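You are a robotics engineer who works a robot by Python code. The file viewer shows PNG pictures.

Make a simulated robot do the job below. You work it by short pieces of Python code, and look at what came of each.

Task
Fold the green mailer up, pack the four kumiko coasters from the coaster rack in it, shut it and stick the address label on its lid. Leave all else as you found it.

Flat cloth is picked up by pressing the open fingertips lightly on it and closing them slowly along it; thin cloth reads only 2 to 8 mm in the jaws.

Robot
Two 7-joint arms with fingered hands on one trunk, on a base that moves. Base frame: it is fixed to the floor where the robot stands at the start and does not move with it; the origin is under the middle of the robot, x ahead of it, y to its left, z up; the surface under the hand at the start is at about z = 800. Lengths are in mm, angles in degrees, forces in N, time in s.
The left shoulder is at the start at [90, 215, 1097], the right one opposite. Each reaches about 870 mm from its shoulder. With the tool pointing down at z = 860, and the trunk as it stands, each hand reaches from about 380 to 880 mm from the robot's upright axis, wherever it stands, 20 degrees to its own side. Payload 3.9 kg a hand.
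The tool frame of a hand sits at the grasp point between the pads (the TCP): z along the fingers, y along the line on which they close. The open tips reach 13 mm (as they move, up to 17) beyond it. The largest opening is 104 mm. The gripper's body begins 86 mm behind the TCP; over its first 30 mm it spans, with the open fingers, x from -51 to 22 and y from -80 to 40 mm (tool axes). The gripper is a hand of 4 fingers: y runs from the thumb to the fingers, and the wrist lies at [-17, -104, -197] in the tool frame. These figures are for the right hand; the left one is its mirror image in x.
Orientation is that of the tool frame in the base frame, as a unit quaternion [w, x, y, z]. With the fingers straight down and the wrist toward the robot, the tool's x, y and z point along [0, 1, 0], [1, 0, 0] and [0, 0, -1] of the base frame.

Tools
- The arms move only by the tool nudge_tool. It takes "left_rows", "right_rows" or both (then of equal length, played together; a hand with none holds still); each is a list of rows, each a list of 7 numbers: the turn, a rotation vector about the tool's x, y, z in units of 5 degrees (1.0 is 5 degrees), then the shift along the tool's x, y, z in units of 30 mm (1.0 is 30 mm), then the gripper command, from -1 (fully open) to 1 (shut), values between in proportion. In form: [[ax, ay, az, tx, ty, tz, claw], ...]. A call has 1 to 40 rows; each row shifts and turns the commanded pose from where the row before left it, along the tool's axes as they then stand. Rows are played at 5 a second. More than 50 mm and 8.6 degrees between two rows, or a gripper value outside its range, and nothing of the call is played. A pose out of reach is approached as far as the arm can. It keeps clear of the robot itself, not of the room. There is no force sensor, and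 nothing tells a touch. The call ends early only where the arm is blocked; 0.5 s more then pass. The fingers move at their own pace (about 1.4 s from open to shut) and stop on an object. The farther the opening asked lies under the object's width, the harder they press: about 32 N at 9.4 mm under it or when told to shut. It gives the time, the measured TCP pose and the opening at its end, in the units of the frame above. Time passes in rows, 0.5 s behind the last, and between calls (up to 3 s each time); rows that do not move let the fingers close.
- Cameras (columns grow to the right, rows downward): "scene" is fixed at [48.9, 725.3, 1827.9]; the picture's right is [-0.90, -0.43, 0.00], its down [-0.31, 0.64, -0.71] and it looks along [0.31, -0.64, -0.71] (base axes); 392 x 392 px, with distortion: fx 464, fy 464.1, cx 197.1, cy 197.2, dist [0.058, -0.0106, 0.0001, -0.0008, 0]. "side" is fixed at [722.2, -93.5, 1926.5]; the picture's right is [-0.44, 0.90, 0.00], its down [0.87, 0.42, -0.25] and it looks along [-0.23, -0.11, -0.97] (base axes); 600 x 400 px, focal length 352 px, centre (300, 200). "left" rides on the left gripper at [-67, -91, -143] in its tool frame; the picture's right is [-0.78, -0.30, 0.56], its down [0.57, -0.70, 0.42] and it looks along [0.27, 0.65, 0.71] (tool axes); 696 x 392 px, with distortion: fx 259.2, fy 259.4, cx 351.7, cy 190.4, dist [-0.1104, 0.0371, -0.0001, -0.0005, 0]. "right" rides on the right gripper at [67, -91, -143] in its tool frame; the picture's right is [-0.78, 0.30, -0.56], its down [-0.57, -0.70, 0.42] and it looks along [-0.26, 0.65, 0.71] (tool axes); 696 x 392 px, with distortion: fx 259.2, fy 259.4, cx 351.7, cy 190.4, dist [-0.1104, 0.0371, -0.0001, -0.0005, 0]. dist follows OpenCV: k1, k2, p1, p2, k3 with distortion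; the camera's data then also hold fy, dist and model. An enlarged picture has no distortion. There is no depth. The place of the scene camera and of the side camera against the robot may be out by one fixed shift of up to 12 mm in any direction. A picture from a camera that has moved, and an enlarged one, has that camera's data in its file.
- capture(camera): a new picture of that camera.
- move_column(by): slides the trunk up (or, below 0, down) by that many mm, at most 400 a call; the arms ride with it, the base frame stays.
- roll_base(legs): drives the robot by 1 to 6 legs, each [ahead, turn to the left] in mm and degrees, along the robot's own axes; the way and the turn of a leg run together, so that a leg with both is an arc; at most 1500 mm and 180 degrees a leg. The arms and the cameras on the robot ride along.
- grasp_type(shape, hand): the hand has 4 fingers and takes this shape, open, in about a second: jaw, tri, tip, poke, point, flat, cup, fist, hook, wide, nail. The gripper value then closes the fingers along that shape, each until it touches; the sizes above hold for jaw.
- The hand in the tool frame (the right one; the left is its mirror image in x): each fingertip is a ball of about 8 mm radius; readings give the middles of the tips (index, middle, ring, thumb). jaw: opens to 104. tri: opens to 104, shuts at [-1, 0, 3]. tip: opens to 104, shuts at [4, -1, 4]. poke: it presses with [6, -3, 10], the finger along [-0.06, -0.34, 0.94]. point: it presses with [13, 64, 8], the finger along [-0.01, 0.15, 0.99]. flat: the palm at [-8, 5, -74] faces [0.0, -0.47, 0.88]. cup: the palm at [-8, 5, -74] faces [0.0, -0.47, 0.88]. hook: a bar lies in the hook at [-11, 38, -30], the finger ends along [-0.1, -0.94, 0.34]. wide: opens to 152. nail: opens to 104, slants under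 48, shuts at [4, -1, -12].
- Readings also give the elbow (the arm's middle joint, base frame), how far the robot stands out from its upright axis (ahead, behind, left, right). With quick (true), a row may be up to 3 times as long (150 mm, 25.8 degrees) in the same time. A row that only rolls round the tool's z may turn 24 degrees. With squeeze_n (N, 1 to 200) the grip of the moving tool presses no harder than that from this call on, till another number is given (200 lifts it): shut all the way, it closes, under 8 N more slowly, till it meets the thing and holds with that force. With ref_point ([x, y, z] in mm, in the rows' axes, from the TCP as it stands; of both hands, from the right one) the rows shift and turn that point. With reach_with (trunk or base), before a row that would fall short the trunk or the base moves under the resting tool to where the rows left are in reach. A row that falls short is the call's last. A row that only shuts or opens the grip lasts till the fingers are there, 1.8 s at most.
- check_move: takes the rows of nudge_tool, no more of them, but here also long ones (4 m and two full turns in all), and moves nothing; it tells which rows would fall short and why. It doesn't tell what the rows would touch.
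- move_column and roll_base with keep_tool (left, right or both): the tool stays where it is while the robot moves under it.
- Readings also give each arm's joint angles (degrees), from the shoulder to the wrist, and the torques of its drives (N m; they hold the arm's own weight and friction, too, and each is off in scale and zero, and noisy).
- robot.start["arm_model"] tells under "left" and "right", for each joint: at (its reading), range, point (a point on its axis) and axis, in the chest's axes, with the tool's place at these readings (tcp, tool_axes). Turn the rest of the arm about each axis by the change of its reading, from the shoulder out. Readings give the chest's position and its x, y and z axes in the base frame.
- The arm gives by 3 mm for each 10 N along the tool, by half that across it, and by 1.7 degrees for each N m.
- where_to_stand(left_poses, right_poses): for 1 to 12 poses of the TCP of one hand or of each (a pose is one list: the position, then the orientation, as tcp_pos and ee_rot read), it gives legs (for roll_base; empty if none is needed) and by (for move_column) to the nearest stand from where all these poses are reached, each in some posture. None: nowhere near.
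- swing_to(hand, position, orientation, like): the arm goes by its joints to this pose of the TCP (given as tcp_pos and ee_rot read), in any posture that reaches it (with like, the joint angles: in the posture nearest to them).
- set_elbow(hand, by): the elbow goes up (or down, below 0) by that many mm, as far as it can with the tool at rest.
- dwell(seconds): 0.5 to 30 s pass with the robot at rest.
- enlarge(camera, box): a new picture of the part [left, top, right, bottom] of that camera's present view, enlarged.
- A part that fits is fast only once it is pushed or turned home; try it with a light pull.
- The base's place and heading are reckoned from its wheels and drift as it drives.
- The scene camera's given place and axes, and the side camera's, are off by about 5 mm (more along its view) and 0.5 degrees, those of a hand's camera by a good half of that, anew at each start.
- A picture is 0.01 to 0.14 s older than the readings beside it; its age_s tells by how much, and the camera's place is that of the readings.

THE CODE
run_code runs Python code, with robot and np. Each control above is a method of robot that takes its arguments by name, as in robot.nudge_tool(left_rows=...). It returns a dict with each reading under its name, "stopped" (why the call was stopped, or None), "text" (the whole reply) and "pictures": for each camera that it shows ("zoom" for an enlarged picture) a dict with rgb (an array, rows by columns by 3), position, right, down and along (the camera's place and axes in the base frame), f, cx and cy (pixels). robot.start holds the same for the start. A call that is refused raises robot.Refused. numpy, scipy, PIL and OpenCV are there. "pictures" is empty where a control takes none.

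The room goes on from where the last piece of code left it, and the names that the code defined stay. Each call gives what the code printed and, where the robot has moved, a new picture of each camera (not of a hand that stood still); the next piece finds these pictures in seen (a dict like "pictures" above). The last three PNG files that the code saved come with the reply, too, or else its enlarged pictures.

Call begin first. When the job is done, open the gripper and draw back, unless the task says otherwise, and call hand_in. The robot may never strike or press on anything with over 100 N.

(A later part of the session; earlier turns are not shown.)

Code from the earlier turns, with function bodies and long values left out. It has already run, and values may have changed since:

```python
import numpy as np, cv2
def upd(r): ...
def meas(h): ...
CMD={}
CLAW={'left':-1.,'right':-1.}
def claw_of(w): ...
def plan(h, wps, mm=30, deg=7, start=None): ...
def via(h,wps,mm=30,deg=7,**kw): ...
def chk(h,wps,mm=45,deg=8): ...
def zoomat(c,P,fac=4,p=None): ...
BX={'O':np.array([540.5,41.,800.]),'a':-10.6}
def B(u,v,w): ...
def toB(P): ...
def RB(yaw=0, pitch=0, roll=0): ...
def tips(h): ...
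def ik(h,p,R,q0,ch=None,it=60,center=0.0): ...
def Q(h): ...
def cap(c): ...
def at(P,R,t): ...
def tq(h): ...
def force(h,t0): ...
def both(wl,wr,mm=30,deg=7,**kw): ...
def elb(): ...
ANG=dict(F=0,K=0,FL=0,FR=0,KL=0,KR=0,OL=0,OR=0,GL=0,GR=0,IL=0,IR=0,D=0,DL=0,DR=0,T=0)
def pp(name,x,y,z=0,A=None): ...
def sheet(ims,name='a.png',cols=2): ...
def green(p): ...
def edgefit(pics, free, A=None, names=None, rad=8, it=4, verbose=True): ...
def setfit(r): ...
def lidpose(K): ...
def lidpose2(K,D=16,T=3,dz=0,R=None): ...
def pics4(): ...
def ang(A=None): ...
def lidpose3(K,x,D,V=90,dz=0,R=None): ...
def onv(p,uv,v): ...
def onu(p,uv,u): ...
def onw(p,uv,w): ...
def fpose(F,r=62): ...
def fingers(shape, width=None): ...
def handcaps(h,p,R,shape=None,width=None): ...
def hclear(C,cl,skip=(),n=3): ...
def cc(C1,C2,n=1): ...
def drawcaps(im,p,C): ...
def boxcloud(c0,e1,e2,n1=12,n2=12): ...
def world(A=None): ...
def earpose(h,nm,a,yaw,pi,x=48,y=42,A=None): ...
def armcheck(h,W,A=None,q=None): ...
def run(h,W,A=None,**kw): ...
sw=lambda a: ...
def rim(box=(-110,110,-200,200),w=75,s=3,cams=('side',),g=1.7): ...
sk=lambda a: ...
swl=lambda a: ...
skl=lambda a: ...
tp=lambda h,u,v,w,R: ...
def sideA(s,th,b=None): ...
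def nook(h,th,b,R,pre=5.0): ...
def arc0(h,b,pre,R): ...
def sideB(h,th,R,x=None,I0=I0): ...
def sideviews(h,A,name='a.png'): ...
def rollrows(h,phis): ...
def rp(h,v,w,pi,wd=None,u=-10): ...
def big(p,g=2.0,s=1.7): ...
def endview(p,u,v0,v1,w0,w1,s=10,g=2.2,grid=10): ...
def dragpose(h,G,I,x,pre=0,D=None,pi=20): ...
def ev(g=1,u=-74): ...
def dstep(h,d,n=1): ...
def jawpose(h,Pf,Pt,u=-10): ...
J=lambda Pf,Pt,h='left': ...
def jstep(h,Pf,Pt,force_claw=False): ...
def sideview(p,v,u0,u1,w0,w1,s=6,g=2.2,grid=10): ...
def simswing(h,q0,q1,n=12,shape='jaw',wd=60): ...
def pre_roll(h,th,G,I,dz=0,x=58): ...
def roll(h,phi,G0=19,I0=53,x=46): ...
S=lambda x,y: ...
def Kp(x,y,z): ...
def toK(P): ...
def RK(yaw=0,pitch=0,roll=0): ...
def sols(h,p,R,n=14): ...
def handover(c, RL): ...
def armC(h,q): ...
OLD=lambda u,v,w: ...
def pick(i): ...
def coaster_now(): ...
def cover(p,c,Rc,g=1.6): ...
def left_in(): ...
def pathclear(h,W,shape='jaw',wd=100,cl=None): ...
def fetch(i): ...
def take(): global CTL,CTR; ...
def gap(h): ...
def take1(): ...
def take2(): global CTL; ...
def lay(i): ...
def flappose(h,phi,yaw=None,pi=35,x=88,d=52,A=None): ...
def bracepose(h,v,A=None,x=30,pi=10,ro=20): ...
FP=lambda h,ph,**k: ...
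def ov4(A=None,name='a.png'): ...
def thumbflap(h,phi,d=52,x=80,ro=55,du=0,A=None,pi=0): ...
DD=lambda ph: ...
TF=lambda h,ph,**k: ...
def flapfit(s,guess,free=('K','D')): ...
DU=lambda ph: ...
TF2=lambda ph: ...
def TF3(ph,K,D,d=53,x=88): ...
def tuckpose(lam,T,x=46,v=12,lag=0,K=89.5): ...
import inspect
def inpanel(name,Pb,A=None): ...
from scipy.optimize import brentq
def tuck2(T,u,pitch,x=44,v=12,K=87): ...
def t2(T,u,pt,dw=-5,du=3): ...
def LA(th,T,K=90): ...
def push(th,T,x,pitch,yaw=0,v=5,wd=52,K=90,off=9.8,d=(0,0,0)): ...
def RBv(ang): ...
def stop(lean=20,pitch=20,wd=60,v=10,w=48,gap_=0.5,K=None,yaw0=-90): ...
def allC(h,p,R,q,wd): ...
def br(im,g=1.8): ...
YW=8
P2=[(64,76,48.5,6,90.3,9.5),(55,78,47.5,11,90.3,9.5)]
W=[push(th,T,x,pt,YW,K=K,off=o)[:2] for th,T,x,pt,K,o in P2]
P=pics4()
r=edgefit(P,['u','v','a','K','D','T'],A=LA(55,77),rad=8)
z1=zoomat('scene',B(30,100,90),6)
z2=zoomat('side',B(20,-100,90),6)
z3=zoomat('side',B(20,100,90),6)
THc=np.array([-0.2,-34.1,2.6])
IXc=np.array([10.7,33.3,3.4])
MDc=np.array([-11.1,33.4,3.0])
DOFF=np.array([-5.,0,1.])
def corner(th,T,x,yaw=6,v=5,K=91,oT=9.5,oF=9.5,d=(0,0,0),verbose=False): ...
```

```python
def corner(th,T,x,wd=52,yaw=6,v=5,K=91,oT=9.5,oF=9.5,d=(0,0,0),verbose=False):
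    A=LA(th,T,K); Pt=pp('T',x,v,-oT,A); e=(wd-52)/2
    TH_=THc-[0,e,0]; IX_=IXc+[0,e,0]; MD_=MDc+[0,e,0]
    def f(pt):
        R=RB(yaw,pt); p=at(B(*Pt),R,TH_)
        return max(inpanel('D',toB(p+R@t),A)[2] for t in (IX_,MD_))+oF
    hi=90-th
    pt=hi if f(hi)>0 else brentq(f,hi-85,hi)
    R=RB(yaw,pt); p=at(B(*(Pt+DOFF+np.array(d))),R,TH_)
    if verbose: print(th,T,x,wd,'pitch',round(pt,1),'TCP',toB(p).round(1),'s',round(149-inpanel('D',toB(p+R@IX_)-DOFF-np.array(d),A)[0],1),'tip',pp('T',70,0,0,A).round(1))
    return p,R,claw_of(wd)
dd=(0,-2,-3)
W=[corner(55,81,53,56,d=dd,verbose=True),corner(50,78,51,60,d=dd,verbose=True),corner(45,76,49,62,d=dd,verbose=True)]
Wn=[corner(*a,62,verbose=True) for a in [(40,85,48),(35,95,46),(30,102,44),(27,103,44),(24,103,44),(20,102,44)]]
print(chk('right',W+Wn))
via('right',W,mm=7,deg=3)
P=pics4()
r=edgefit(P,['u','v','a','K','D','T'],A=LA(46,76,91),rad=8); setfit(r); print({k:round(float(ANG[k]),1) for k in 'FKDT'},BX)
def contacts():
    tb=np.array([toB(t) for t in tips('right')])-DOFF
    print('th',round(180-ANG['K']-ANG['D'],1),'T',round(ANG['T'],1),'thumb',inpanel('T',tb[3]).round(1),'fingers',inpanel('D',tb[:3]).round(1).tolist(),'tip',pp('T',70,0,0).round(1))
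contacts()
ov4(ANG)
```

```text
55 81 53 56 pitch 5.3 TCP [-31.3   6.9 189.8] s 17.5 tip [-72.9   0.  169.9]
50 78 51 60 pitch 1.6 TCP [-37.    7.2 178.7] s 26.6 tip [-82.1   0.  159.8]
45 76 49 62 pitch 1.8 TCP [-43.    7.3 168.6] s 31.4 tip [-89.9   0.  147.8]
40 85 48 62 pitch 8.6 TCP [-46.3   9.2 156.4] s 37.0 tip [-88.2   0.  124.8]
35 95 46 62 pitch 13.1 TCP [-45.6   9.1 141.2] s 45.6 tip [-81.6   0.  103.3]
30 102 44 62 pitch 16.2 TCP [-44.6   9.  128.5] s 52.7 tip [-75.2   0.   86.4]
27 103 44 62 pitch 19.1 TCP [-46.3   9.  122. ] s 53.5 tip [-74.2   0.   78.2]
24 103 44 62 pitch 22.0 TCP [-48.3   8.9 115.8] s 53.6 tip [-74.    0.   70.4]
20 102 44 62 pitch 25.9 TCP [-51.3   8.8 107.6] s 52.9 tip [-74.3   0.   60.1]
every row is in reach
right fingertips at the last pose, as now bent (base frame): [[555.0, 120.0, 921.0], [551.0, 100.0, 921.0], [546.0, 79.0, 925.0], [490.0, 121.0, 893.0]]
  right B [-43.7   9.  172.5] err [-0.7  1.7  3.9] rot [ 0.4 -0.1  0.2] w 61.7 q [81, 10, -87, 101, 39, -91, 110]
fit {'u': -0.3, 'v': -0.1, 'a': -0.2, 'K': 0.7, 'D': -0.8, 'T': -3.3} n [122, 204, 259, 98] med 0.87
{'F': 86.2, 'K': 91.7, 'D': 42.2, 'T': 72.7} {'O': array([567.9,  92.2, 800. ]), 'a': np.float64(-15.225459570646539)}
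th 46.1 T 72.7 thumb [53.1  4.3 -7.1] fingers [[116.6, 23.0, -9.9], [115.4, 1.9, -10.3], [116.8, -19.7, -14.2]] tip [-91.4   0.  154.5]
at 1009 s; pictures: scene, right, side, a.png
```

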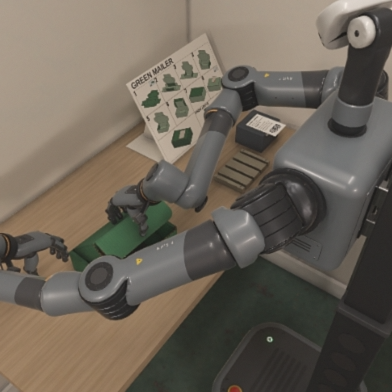

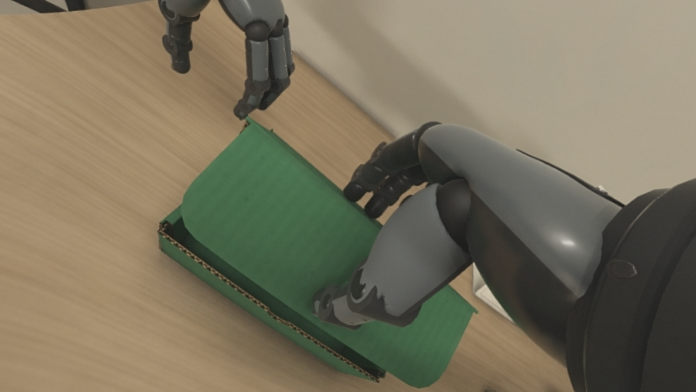

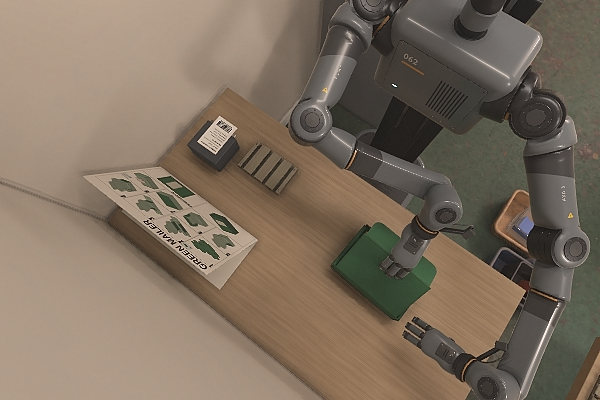

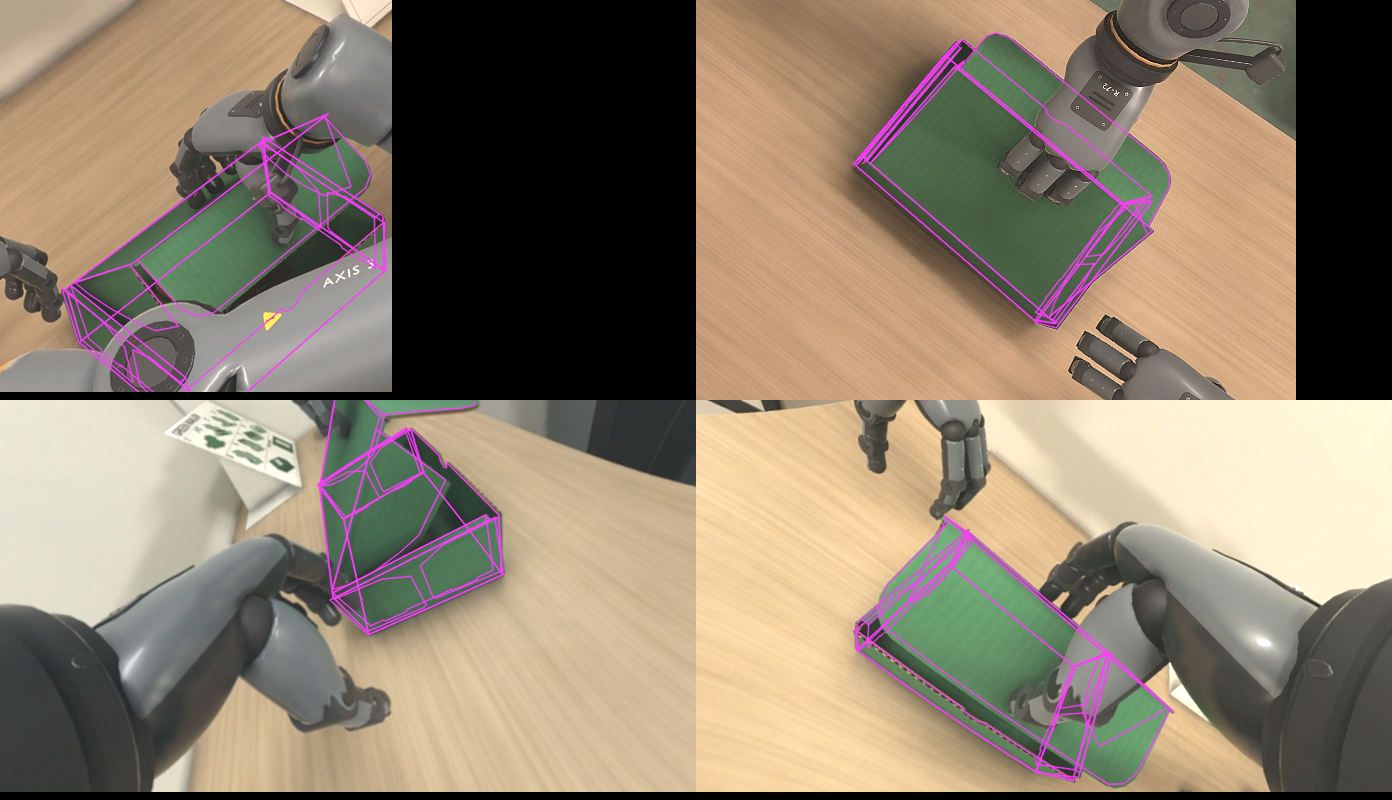

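```python
ps,Rs,ys=stop(6,5,K=91,v=10,w=54)
eu=B(1,0,0)-B(0,0,0)
W=[(B(100,160,85),Rs),(ps+eu*22+(B(0,70,0)-B(0,0,0)),Rs),(ps+eu*12,Rs)]
cl=world(ANG)
print(pathclear('left',W,'jaw',60,cl)); print(chk('left',W))
q=Q('left'); pr,Rr=meas('right'); CR=allC('right',pr,Rr,Q('right'),62)
ok=True
for p,R,_ in plan('left',W,30,10):
    q,e=ik('left',p,R,q,None,50,0.05)
    c=cc(allC('left',p,R,q,60),CR,1); print(toB(p).round(),q.round(),c,hclear(armC('left',q),cl,n=1))
    ok&=c[0][0]>20
if ok:
    via('left',W,mm=25); elb()
    P=pics4()
    r=edgefit(P,['u','v','a','K','D','T'],A=dict(ANG),rad=6); setfit(r); contacts()
    print(inpanel('K',np.array([toB(t) for t in tips('left')])).round(1))
    ov4(ANG)
```

```text
[(6, 'I2', 'OL'), (9, 'I2', 'OL')]
every row is in reach
left fingertips at the last pose, as now bent (base frame): [[653.0, 39.0, 858.0], [674.0, 36.0, 856.0], [696.0, 33.0, 858.0], [674.0, 113.0, 852.0]]
[ 78. 175.  92.] [ 48.  52. -50.  32. -62.  89.  73.] [(63, 'upper', 'cam')] [(166, 'fore', 'D')]
[100. 160.  85.] [ 54.  45. -56.  20. -59.  90.  69.] [(28, 'upper', 'cam')] [(142, 'fore', 'D')]
[104. 134.  76.] [ 54.  45. -59.  25. -57.  86.  72.] [(29, 'upper', 'cam')] [(128, 'fore', 'D')]
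[109. 107.  67.] [ 54.  45. -62.  28. -55.  82.  75.] [(26, 'upper', 'cam')] [(111, 'fore', 'D')]
[113.  81.  58.] [ 54.  43. -64.  30. -53.  79.  77.] [(20, 'upper', 'cam')] [(93, 'fore', 'D')]
[110.  58.  58.] [ 53.  45. -65.  37. -53.  76.  80.] [(28, 'upper', 'cam')] [(84, 'fore', 'D')]
[107.  34.  58.] [ 53.  46. -66.  43. -53.  72.  84.] [(32, 'upper', 'cam')] [(74, 'fore', 'D')]
[103.  11.  58.] [ 53.  46. -67.  47. -53.  69.  87.] [(34, 'upper', 'cam')] [(63, 'fore', 'D')]
at 1009 s; pictures: scene, side
```

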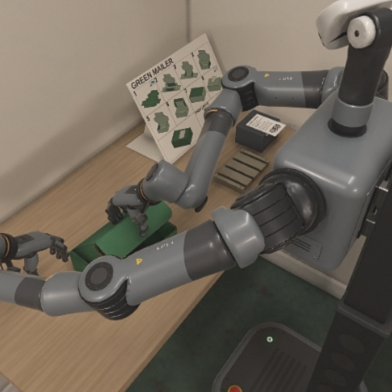

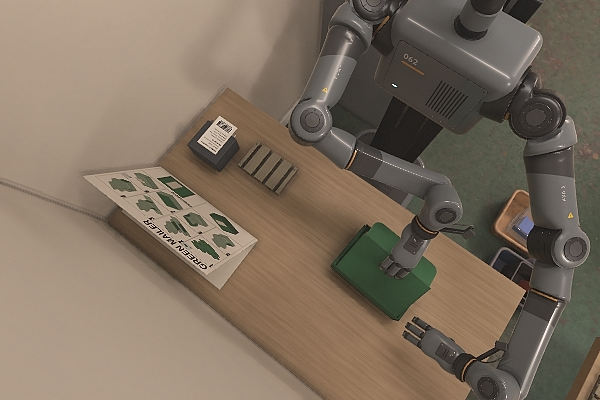

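```python
Rt=RBv(-12)@RB(-75,0); Rt2=RBv(-4)@RB(-80,3)
W=[(B(112,175,90),Rt),(B(120,120,70),Rt),(ps+eu*24+(B(0,45,0)-B(0,0,0)),Rt2),(ps+eu*12,Rs)]
print(pathclear('left',W,'jaw',60,cl)); print(chk('left',W))
q=Q('left'); ok=True
for p,R,_ in plan('left',W,30,10):
    q,e=ik('left',p,R,q,None,50,0.05)
    c=cc(allC('left',p,R,q,60),CR,1); hc=hclear(handcaps('left',p,R,'jaw',60),cl,n=1); print(toB(p).round(),q.round(),c,hc)
    ok&=c[0][0]>25 and hc[0][0]>7
if ok:
    via('left',W,mm=25); elb()
    P=pics4()
    r=edgefit(P,['u','v','a','K','D','T'],A=dict(ANG),rad=6); setfit(r); contacts()
    print(inpanel('K',np.array([toB(t) for t in tips('left')])).round(1))
    ov4(ANG)
```

```text
[(12, 'T1', 'K'), (15, 'T1', 'K')]
every row is in reach
left fingertips at the last pose, as now bent (base frame): [[654.0, 39.0, 858.0], [674.0, 36.0, 856.0], [696.0, 33.0, 858.0], [674.0, 113.0, 852.0]]
[ 84. 183.  95.] [ 40.  58. -43.  46. -62.  78.  76.] [(102, 'upper', 'cam')] [(18, 'I2', 'OL')]
[112. 175.  90.] [ 37.  59. -42.  52. -62.  66.  75.] [(109, 'upper', 'cam')] [(30, 'I1', 'OL')]
[116. 148.  80.] [ 37.  58. -45.  55. -62.  62.  77.] [(106, 'upper', 'cam')] [(30, 'I1', 'OL')]
[120. 120.  70.] [ 38.  57. -47.  57. -62.  59.  80.] [(101, 'upper', 'cam')] [(33, 'I1', 'K')]
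[118.  99.  66.] [ 40.  55. -50.  56. -62.  61.  81.] [(91, 'upper', 'cam')] [(21, 'T1', 'OL')]
[117.  77.  62.] [ 43.  53. -53.  55. -61.  62.  82.] [(78, 'upper', 'cam')] [(15, 'T1', 'OL')]
[115.  56.  58.] [ 45.  51. -55.  53. -61.  64.  83.] [(65, 'upper', 'cam')] [(18, 'T1', 'D')]
[109.  33.  58.] [ 48.  48. -59.  50. -59.  67.  85.] [(49, 'upper', 'cam')] [(15, 'T1', 'K')]
[103.  11.  58.] [ 51.  45. -62.  46. -58.  71.  87.] [(32, 'upper', 'cam')] [(12, 'T1', 'K')]
  left B [102.2  10.1  57.7] err [-1.1 -0.7 -0.2] rot [-0.1  0.3 -0.1] w 58.2 q [47, 42, -50, 46, -69, 75, 89]
  elbows [-209.  167.  316.] [ -94. -366.  401.]
fit {'u': 0.7, 'v': 0.6, 'a': -0.2, 'K': 0.1, 'D': 1.8, 'T': 0.3} n [45, 179, 188, 88] med 0.83
th 44.2 T 72.9 thumb [45.7  2.9 -6.4] fingers [[117.9, 21.4, -9.8], [115.7, 0.9, -11.1], [121.2, -21.7, -12.0]] tip [-93.8   0.  148.8]
[[ 55.9 -28.4 -21. ]
 [ 52.9 -26.5 -42.3]
 [ 53.  -23.2 -63.3]
 [ 48.9  47.5 -21.5]]
at 1012 s; pictures: scene, right, left, side, a.png
```

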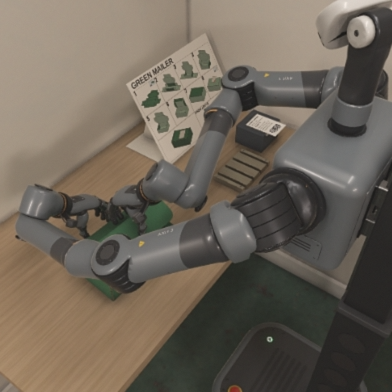

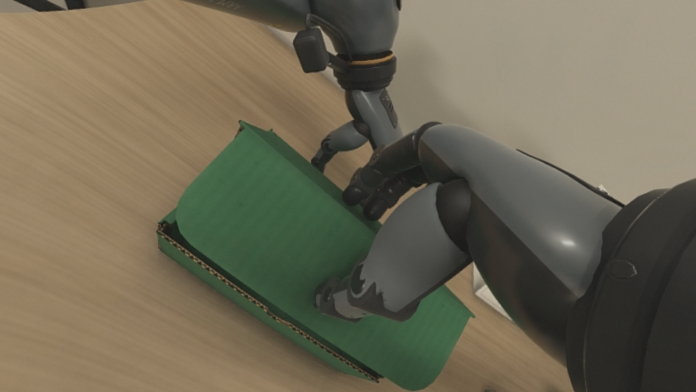

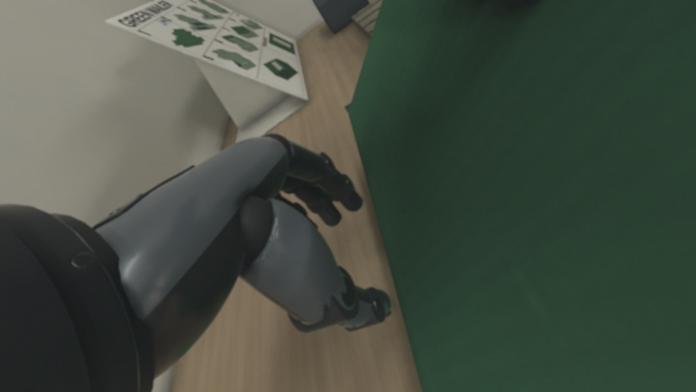

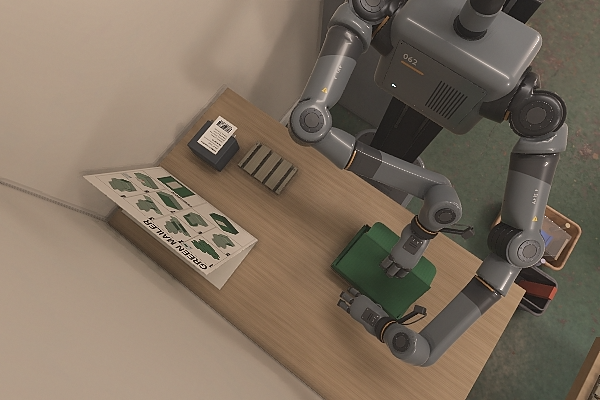

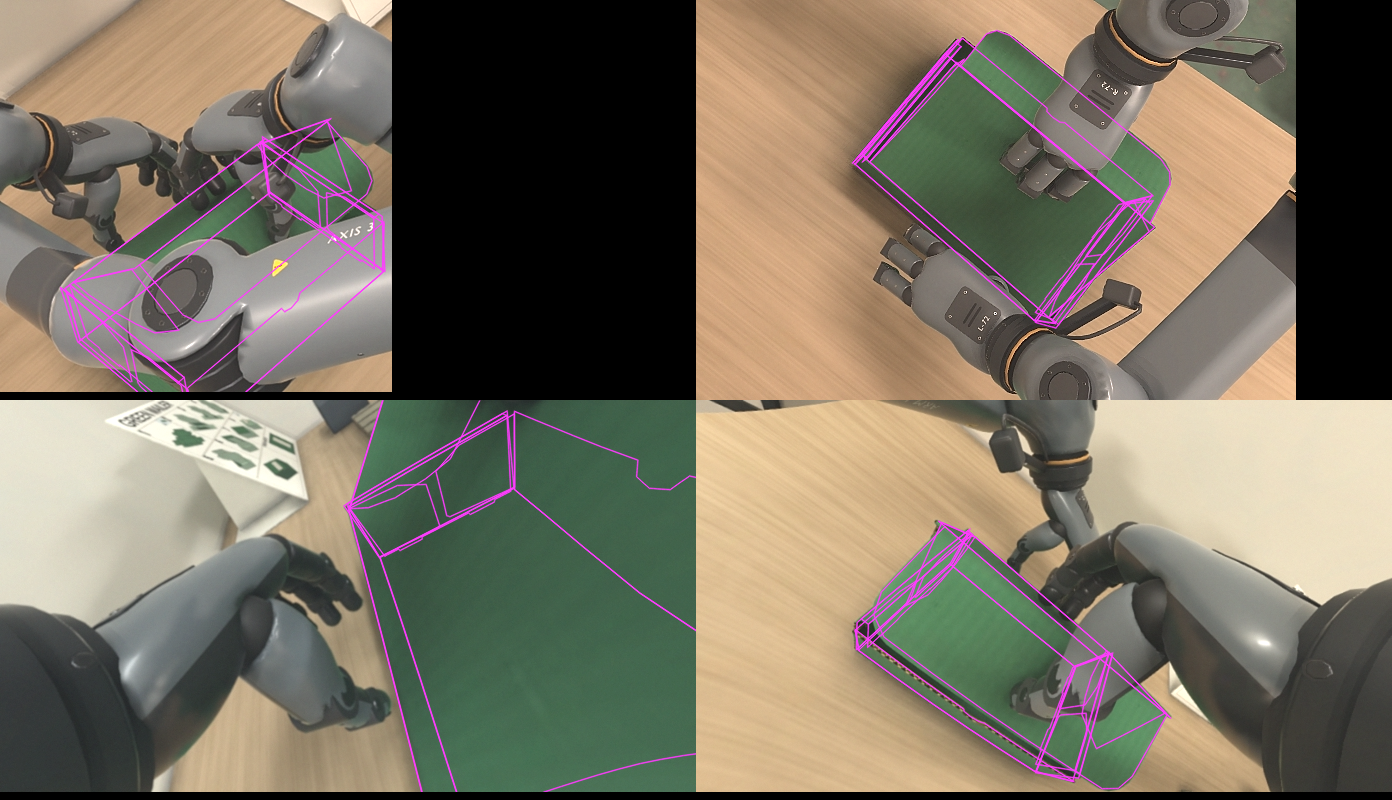

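```python
ps,Rs,ys=stop(6,5,K=91.5,v=10,w=54)
print(toB(ps), toB(CMD['left'][0]))
via('left',[(ps,Rs)],mm=8)
print(inpanel('K',np.array([toB(t) for t in tips('left')])).round(1))
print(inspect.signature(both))
W=[corner(40,84,47,62,d=(2,-2,-4),verbose=True),corner(36,95,46,62,d=(5,-2,-5),verbose=True),corner(33,101,45,62,d=(8,-2,-5.5),verbose=True)]
print(chk('right',W))
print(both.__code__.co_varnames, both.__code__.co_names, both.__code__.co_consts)
```

```text
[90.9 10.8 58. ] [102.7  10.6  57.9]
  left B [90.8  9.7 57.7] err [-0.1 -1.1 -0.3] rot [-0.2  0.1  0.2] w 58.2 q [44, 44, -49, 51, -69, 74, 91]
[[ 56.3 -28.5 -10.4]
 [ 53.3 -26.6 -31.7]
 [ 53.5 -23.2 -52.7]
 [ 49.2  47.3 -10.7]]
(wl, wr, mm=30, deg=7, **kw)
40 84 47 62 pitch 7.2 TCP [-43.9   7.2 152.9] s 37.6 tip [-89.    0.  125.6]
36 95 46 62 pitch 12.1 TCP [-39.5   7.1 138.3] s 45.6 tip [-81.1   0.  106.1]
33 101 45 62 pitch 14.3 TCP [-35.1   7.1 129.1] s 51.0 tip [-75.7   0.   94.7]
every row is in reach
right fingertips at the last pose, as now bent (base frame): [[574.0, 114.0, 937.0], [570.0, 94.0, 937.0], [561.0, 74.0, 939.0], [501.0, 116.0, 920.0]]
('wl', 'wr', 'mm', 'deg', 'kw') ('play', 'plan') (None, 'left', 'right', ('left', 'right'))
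at 1013 s; pictures: scene, left, side
```

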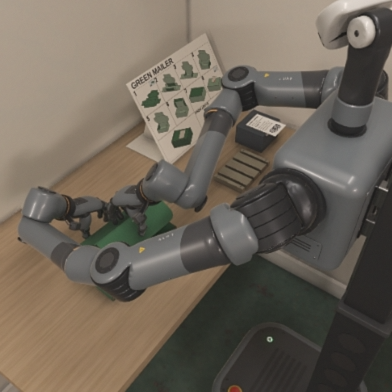

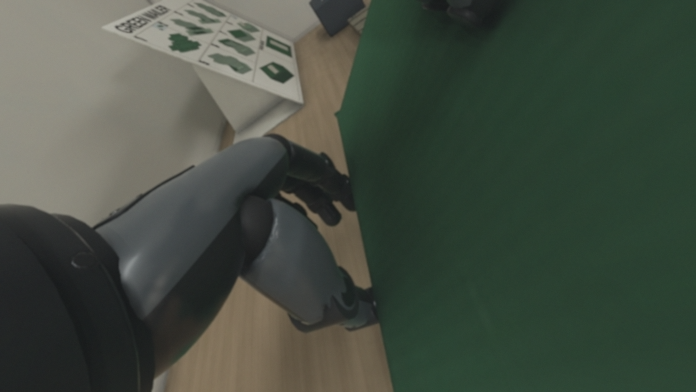

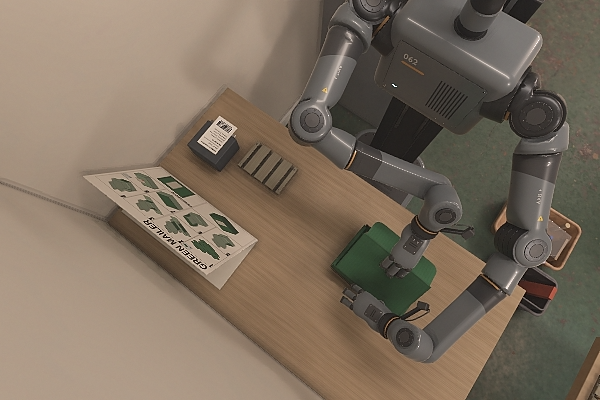

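```python
WR=plan('right',W,8,3); n=len(WR); print(n)
WL=[(ps-eu*5*(i+1)/n,Rs,CLAW['left']) for i in range(n)]
t0r=tq('right'); t0l=tq('left')
both(WL,WR,mm=30,deg=7)
print(force('right',t0r),force('left',t0l))
P=pics4()
BXs=dict(O=BX['O'].copy(),a=BX['a'])
r=edgefit(P,['u','v','a','K','D','T','F'],A=LA(33,97,91.5),rad=8); setfit(r); contacts(); print(BX,ANG['F'])
print(inpanel('K',np.array([toB(t) for t in tips('left')])).round(1))
z1=zoomat('side',B(-75,-80,90),6); z2=zoomat('right',B(-75,70,90),2.5)
sheet([br(z1['rgb']),br(z2['rgb'],1.5)],'b.png',2)
ov4(ANG)
```

```text
6
  left B [87.3 11.1 57.8] err [ 1.4  0.3 -0.2] rot [-0.2 -0.   0.2] w 62.0 q [44, 45, -49, 52, -69, 74, 91]
  right B [-38.3  10.5 132.6] err [-3.1  3.4  3.5] rot [0.3 0.5 0.3] w 59.8 q [80, 6, -98, 98, 26, -91, 119]
[-3.8  0.7  1.5] [ 4.6  0.3 -0.3]
fit {'u': -2.2, 'v': 0.4, 'a': 0.3, 'K': 0.2, 'D': 0.4, 'T': 5.2, 'F': -0.2} n [44, 143, 185, 26] med 0.71
th 32.4 T 102.2 thumb [44.5  6.6 -5.4] fingers [[91.4, 23.3, -10.1], [89.3, 3.3, -10.6], [93.7, -18.7, -11.6]] tip [-75.5   0.   92.6]
{'O': array([566.7,  93.5, 800. ]), 'a': np.float64(-15.064700022693533)} 85.98894600700231
[[ 56.4 -28.   -8.9]
 [ 53.5 -26.2 -30.2]
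 [ 53.7 -22.9 -51.2]
 [ 49.1  48.7  -9.5]]
at 1014 s; pictures: scene, right, left, side, b.png, a.png
```

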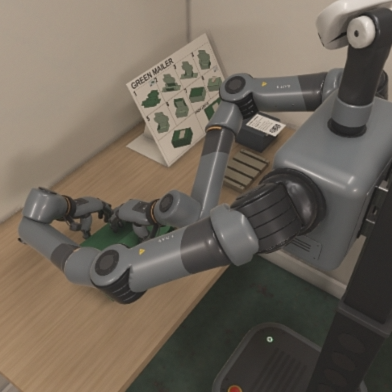

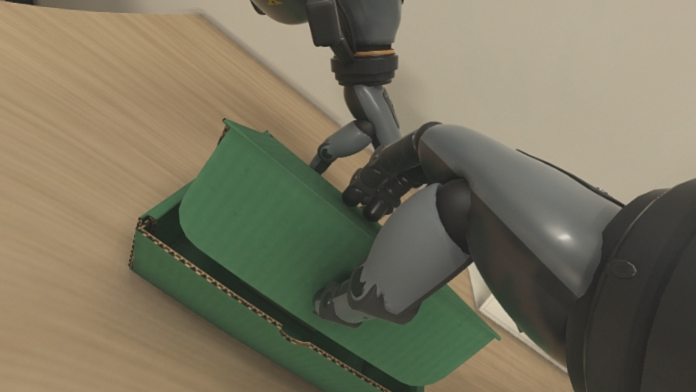

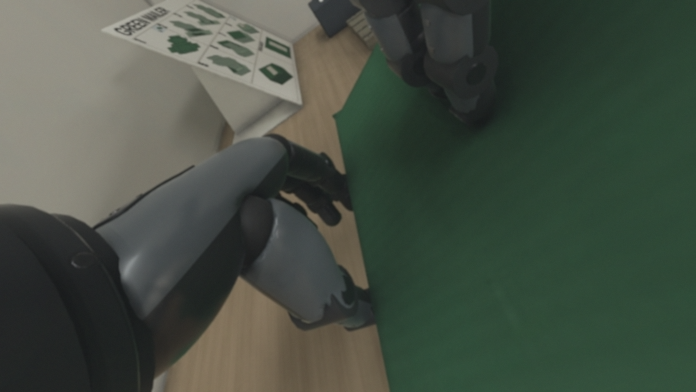

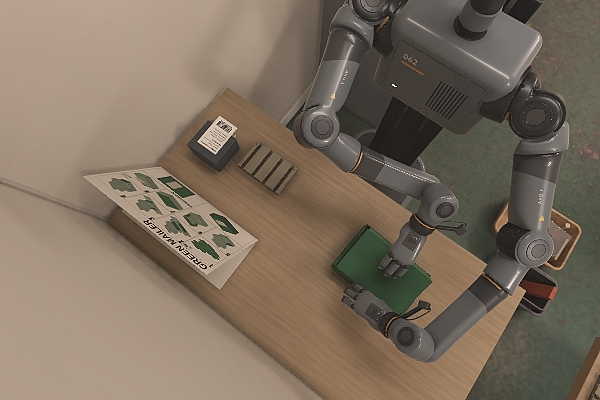

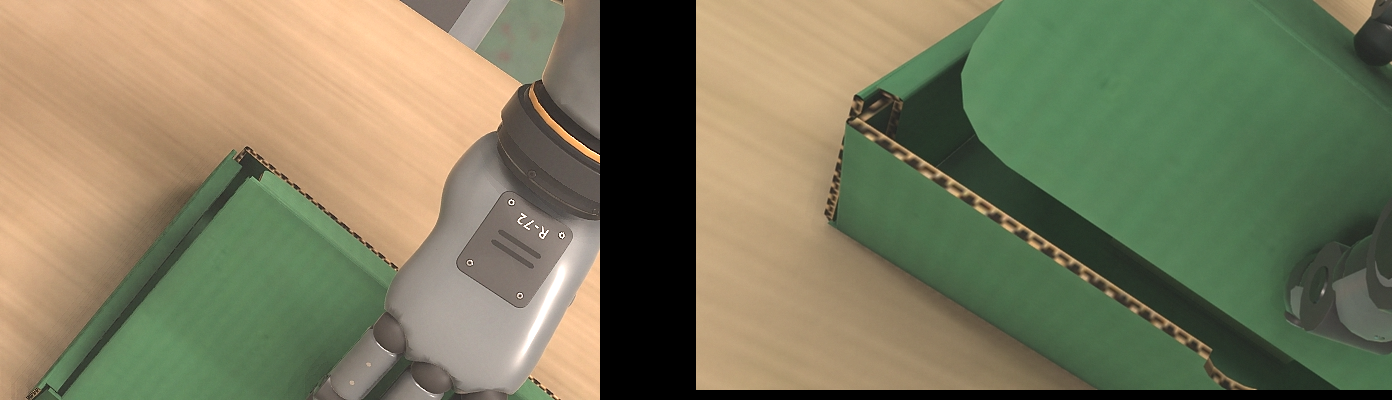

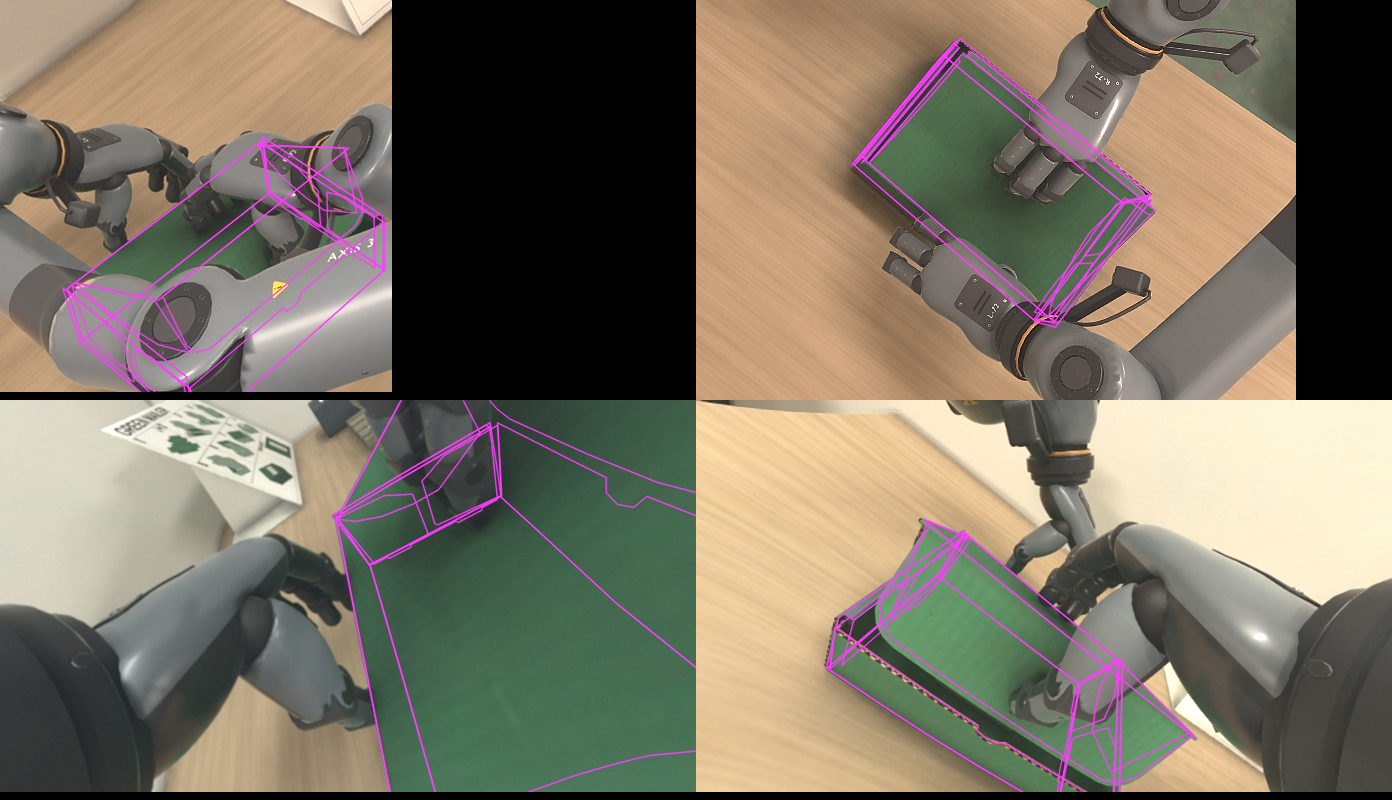

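```python
pn,Rn,_=corner(32.4,102.2,44.5,62,K=91.7,verbose=True)
dcur=toB(CMD['right'][0])-toB(pn); print(dcur)
d=dcur.copy()
W=[corner(30,104.5,44,62,K=91.7,d=d+[0.5,0,0],verbose=True),corner(26.5,105,43.5,62,K=91.7,d=d+[0.5,0,0.5],verbose=True),corner(23,104.5,43,62,K=91.7,d=d+[0.5,0,1],verbose=True)]
print(chk('right',W))
via('right',W,mm=5,deg=3)
print(force('right',t0r),force('left',t0l))
P=pics4()
r=edgefit(P,['u','v','a','D','T'],A=LA(23,104,91.7),rad=6,names=['D','T','F','OL','OR','K']); setfit(r); contacts(); print(BX,ANG['F'])
z1=zoomat('side',B(-75,-80,90),6); z2=zoomat('right',B(-75,50,80),2)
sheet([br(z1['rgb']),br(z2['rgb'],1.5)],'b.png',2)
```

```text
32.4 102.2 44.5 62 pitch 14.4 TCP [-43.6   9.1 133. ] s 52.4 tip [-75.5   0.   92.6]
[10.6 -2.2 -3.9]
30 104.5 44 62 pitch 16.1 TCP [-32.7   6.9 123.6] s 54.7 tip [-73.2   0.   85.5]
26.5 105 43.5 62 pitch 19.0 TCP [-34.8   6.8 117. ] s 55.5 tip [-72.8   0.   76.4]
23 104.5 43 62 pitch 21.9 TCP [-37.2   6.7 110.7] s 55.5 tip [-73.    0.   67.5]
every row is in reach
right fingertips at the last pose, as now bent (base frame): [[568.0, 116.0, 923.0], [564.0, 95.0, 922.0], [555.0, 75.0, 924.0], [495.0, 117.0, 895.0]]
  right B [-39.8   8.7 114.6] err [-2.6  2.   3.9] rot [0.5 0.6 0.1] w 59.9 q [79, 4, -104, 96, 19, -94, 124]
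[-2.8  2.9 -0.4] [ 3.5 -1.2  0.2]
fit {'u': 0.7, 'v': 1.7, 'a': -0.3, 'D': 0.4, 'T': 3.1} n [44, 135, 117, 30] med 0.97
th 22.6 T 107.1 thumb [41.5  3.1 -7.1] fingers [[88.3, 19.8, -10.9], [85.9, -0.1, -11.1], [89.9, -22.2, -12.0]] tip [-69.8   0.   66.1]
{'O': array([567.8,  94.9, 800. ]), 'a': np.float64(-15.368441274590504)} 85.98894600700231
at 1016 s; pictures: scene, right, left, side, b.png
```

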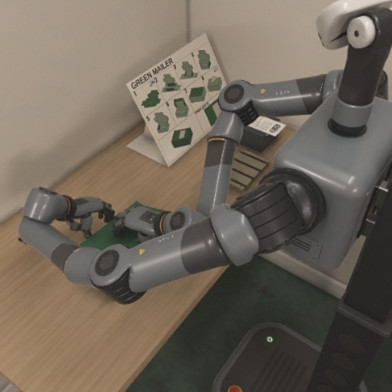

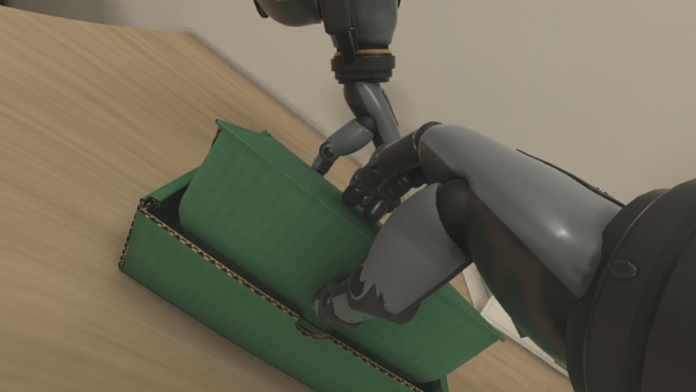

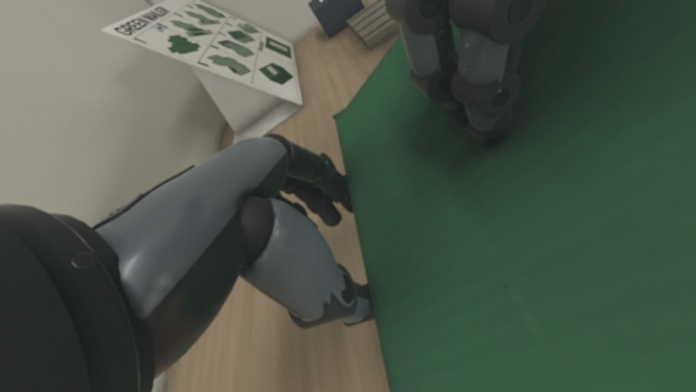

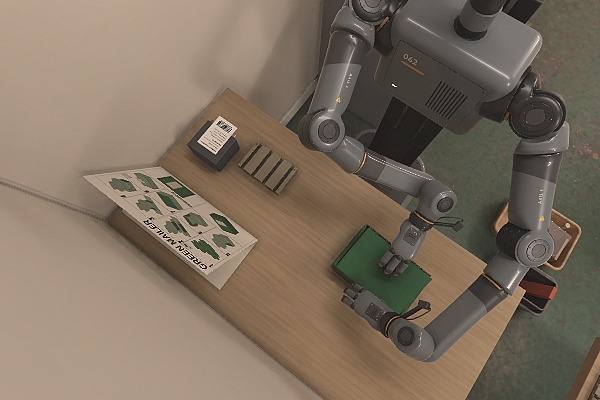

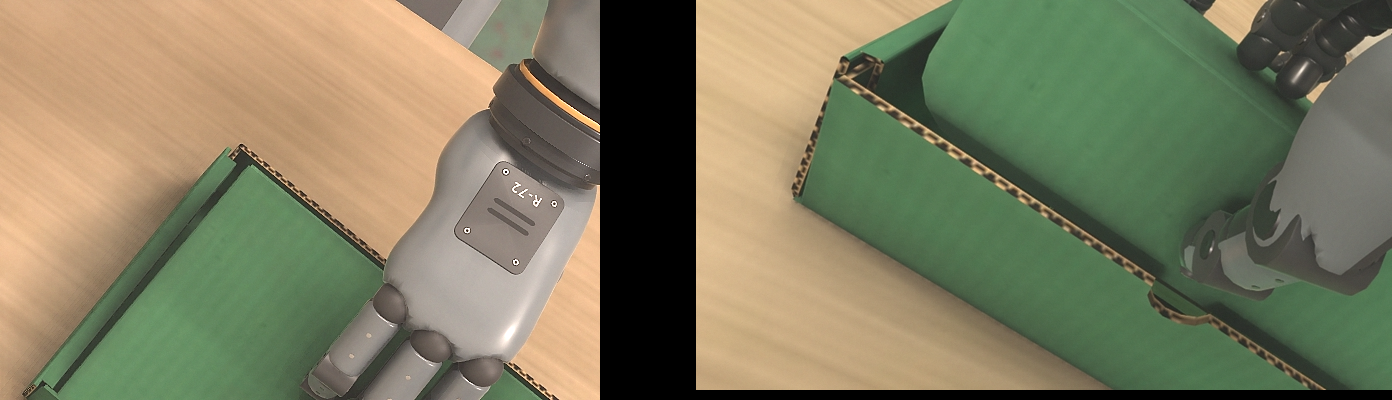

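```python
FP_=np.array([0,38.4,3.2])
def fpress(th,x,pitch,yaw=6,v=10,K=91.5,d=(0,0,0)):
    A=LA(th,95,K); R=RB(yaw,pitch)
    return at(B(*(pp('D',x,v,-9.5,A)+DOFF+np.array(d))),R,FP_),R,CLAW['right']
p,R=CMD['right']; print(toB(p+R@FP_), toB(fpress(22.6,87,22)[0]+fpress(22.6,87,22)[1]@FP_))
W=[fpress(21,90,14,d=(3,-2,-4)),fpress(18,96,5,d=(0,-2,-4.5)),fpress(12,102,-1,d=(0,-2,-4.5)),fpress(5,106,-3,d=(0,-2,-4.5)),fpress(0,108,-3,d=(0,-2,-4.5))]
for w in W: print(toB(w[0]).round(1), toB(w[0]+w[1]@np.array([0,-39.1,2.6])).round(1))
t=chk('right',W); print(t)
if t.startswith('every'):
    WR=plan('right',W,9,4.5); n=len(WR)
    pl=CMD['left'][0]
    WL=[(pl+eu*min(14,14*max(0,i-1)/(n-3)),Rs,CLAW['left']) for i in range(n)]
    both(WL,WR,mm=30,deg=7)
    print(force('right',t0r))
    print(np.array([toB(t) for t in tips('right')]).round(1))
    z1=zoomat('side',B(-20,-40,80),5); z2=zoomat('right',B(-75,50,80),1.6)
    sheet([br(z1['rgb']),br(z2['rgb'],1.5)],'b.png',2)
```

```text
[ -1.3   8.9 122.1] [ -6.9  10.  121.7]
[-45.7   4.  110.4] [-82.8   0.1  98.4]
[-56.9   4.  113.5] [-95.4  -0.1 107.5]
[-66.1   4.  109.3] [-105.1   -0.1  107.4]
[-73.    4.   98.9] [-111.9   -0.1   98.3]
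[-76.2   4.   89.7] [-115.2   -0.1   89.1]
every row is in reach
right fingertips at the last pose, as now bent (base frame): [[531.0, 125.0, 887.0], [528.0, 105.0, 887.0], [520.0, 85.0, 891.0], [454.0, 128.0, 892.0]]
  left B [100.5   8.5  57.5] err [-0.8 -0.2 -0.5] rot [-0.1  0.2  0.2] w 60.7 q [46, 43, -49, 47, -69, 75, 90]
  right B [-77.2   5.7  93.3] err [-1.   1.7  3.6] rot [0.5 0.1 0. ] w 62.6 q [75, 6, -94, 98, 38, -87, 114]
[1.8 0.2 0.3]
[[ -39.6   19.9   87.4]
 [ -40.1   -1.1   86.9]
 [ -35.1  -22.4   91.1]
 [-117.1    0.7   92.2]]
at 1018 s; pictures: scene, right, left, side, b.png
```

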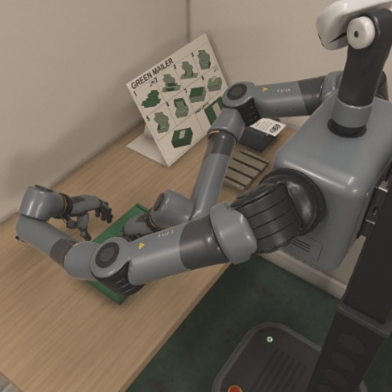

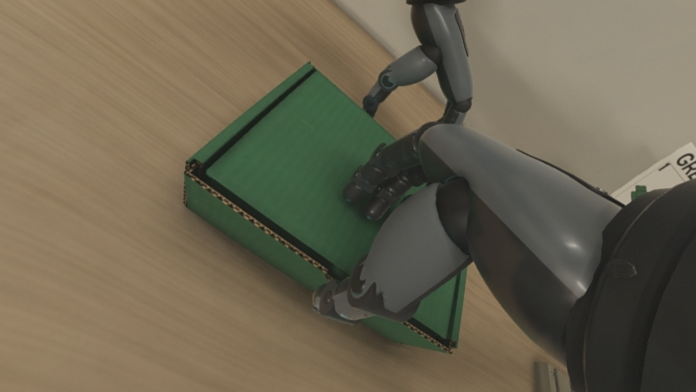

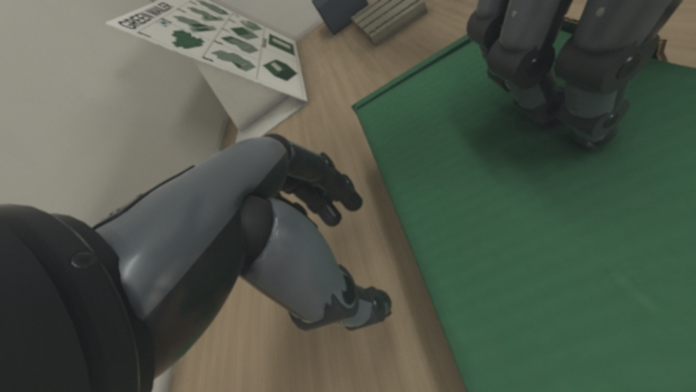

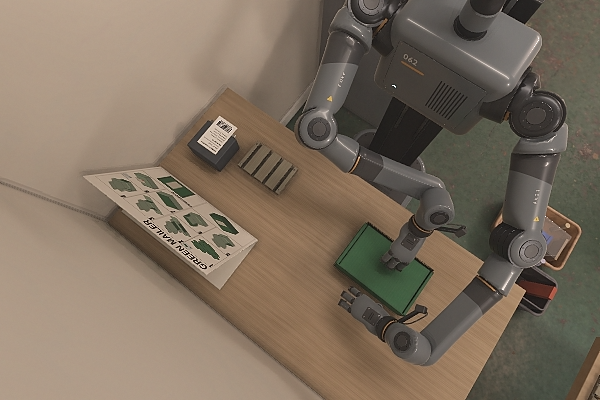

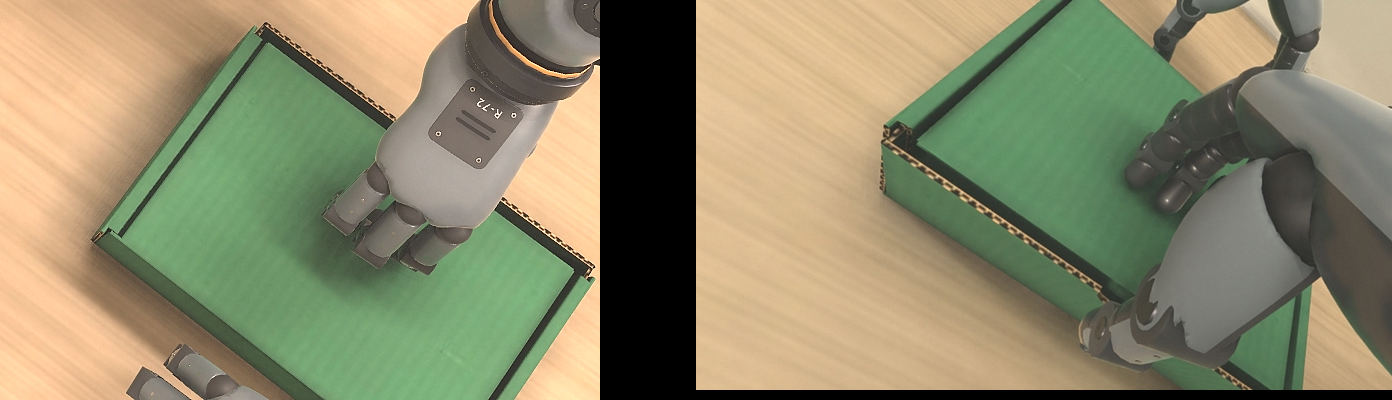

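```python
p,R=CMD['right']
via('right',[(p+np.array([0,0,-3.]),R)],mm=2)
print(np.array([toB(t) for t in tips('right')]).round(1), force('right',t0r))
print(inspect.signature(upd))
r_=robot.dwell(seconds=30); upd(r_)
print(toB(meas('right')[0]).round(1), np.array([toB(t) for t in tips('right')]).round(1), force('right',t0r))
```

```text
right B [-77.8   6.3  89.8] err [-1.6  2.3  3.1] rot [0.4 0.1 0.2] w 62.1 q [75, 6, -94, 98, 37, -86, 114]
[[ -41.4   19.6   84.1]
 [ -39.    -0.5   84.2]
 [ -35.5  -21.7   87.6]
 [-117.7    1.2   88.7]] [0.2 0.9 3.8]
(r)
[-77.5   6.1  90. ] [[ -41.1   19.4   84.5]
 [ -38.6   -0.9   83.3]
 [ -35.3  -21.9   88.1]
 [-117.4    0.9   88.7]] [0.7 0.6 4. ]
at 1049 s; pictures: scene, side
```

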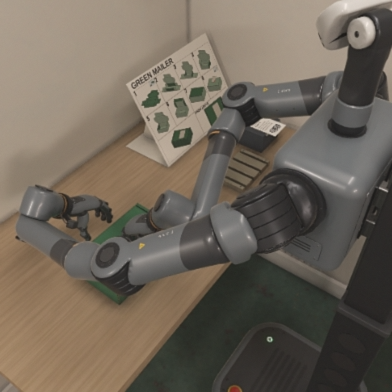

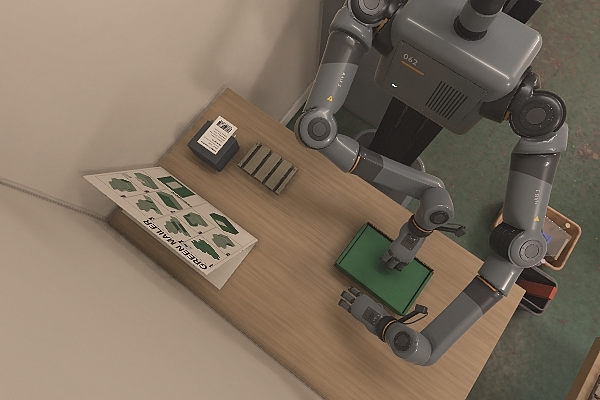

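```python
ANG['D']=180+2-ANG['K']; ANG['T']=88
cl=world(ANG)
W=[(ps+eu*24+(B(0,45,0)-B(0,0,0)),Rt2),(B(120,120,72),Rt),(B(112,185,90),Rt),(B(40,215,100),RB(-82,8))]
print(pathclear('left',W,'jaw',60,cl))
run('left',W,mm=25)
p,R=CMD['right']
via('right',[(p+np.array([0,0,12.]),R)],mm=2)
via('right',[(p+np.array([0,0,40.]),R)],mm=10)
r_=robot.dwell(seconds=3); upd(r_)
z1=zoomat('side',B(-0,0,80),4.5); z2=zoomat('right',B(-75,50,80),1.6); z3=zoomat('left',B(-40,60,80),2); z4=zoomat('scene',B(0,0,80),4)
sheet([br(z1['rgb']),br(z2['rgb'],1.5),br(z3['rgb']),br(z4['rgb'])],'b.png',2)
```

```text
[(15, 'T1', 'K'), (16, 'T1', 'OL')]
arm left margin 32 [(116, 'fore', 'OL'), (162, 'fore', 'GL')]
  left B [ 38.9 214.5  98.9] err [-1.1 -0.5 -1.1] rot [-0.3 -0.3  0.1] w 60.7 q [36, 61, -40, 44, -58, 87, 68]
  right B [-77.3   6.7 101. ] err [-1.1  2.7  2.3] rot [ 0.4  0.2 -0.1] w 62.4 q [76, 7, -93, 98, 38, -88, 113]
  right B [-77.1   8.  131.2] err [-0.9  4.   4.5] rot [0.3 0.1 0. ] w 62.4 q [78, 8, -90, 101, 41, -90, 112]
at 1058 s; pictures: scene, right, left, side, b.png
```

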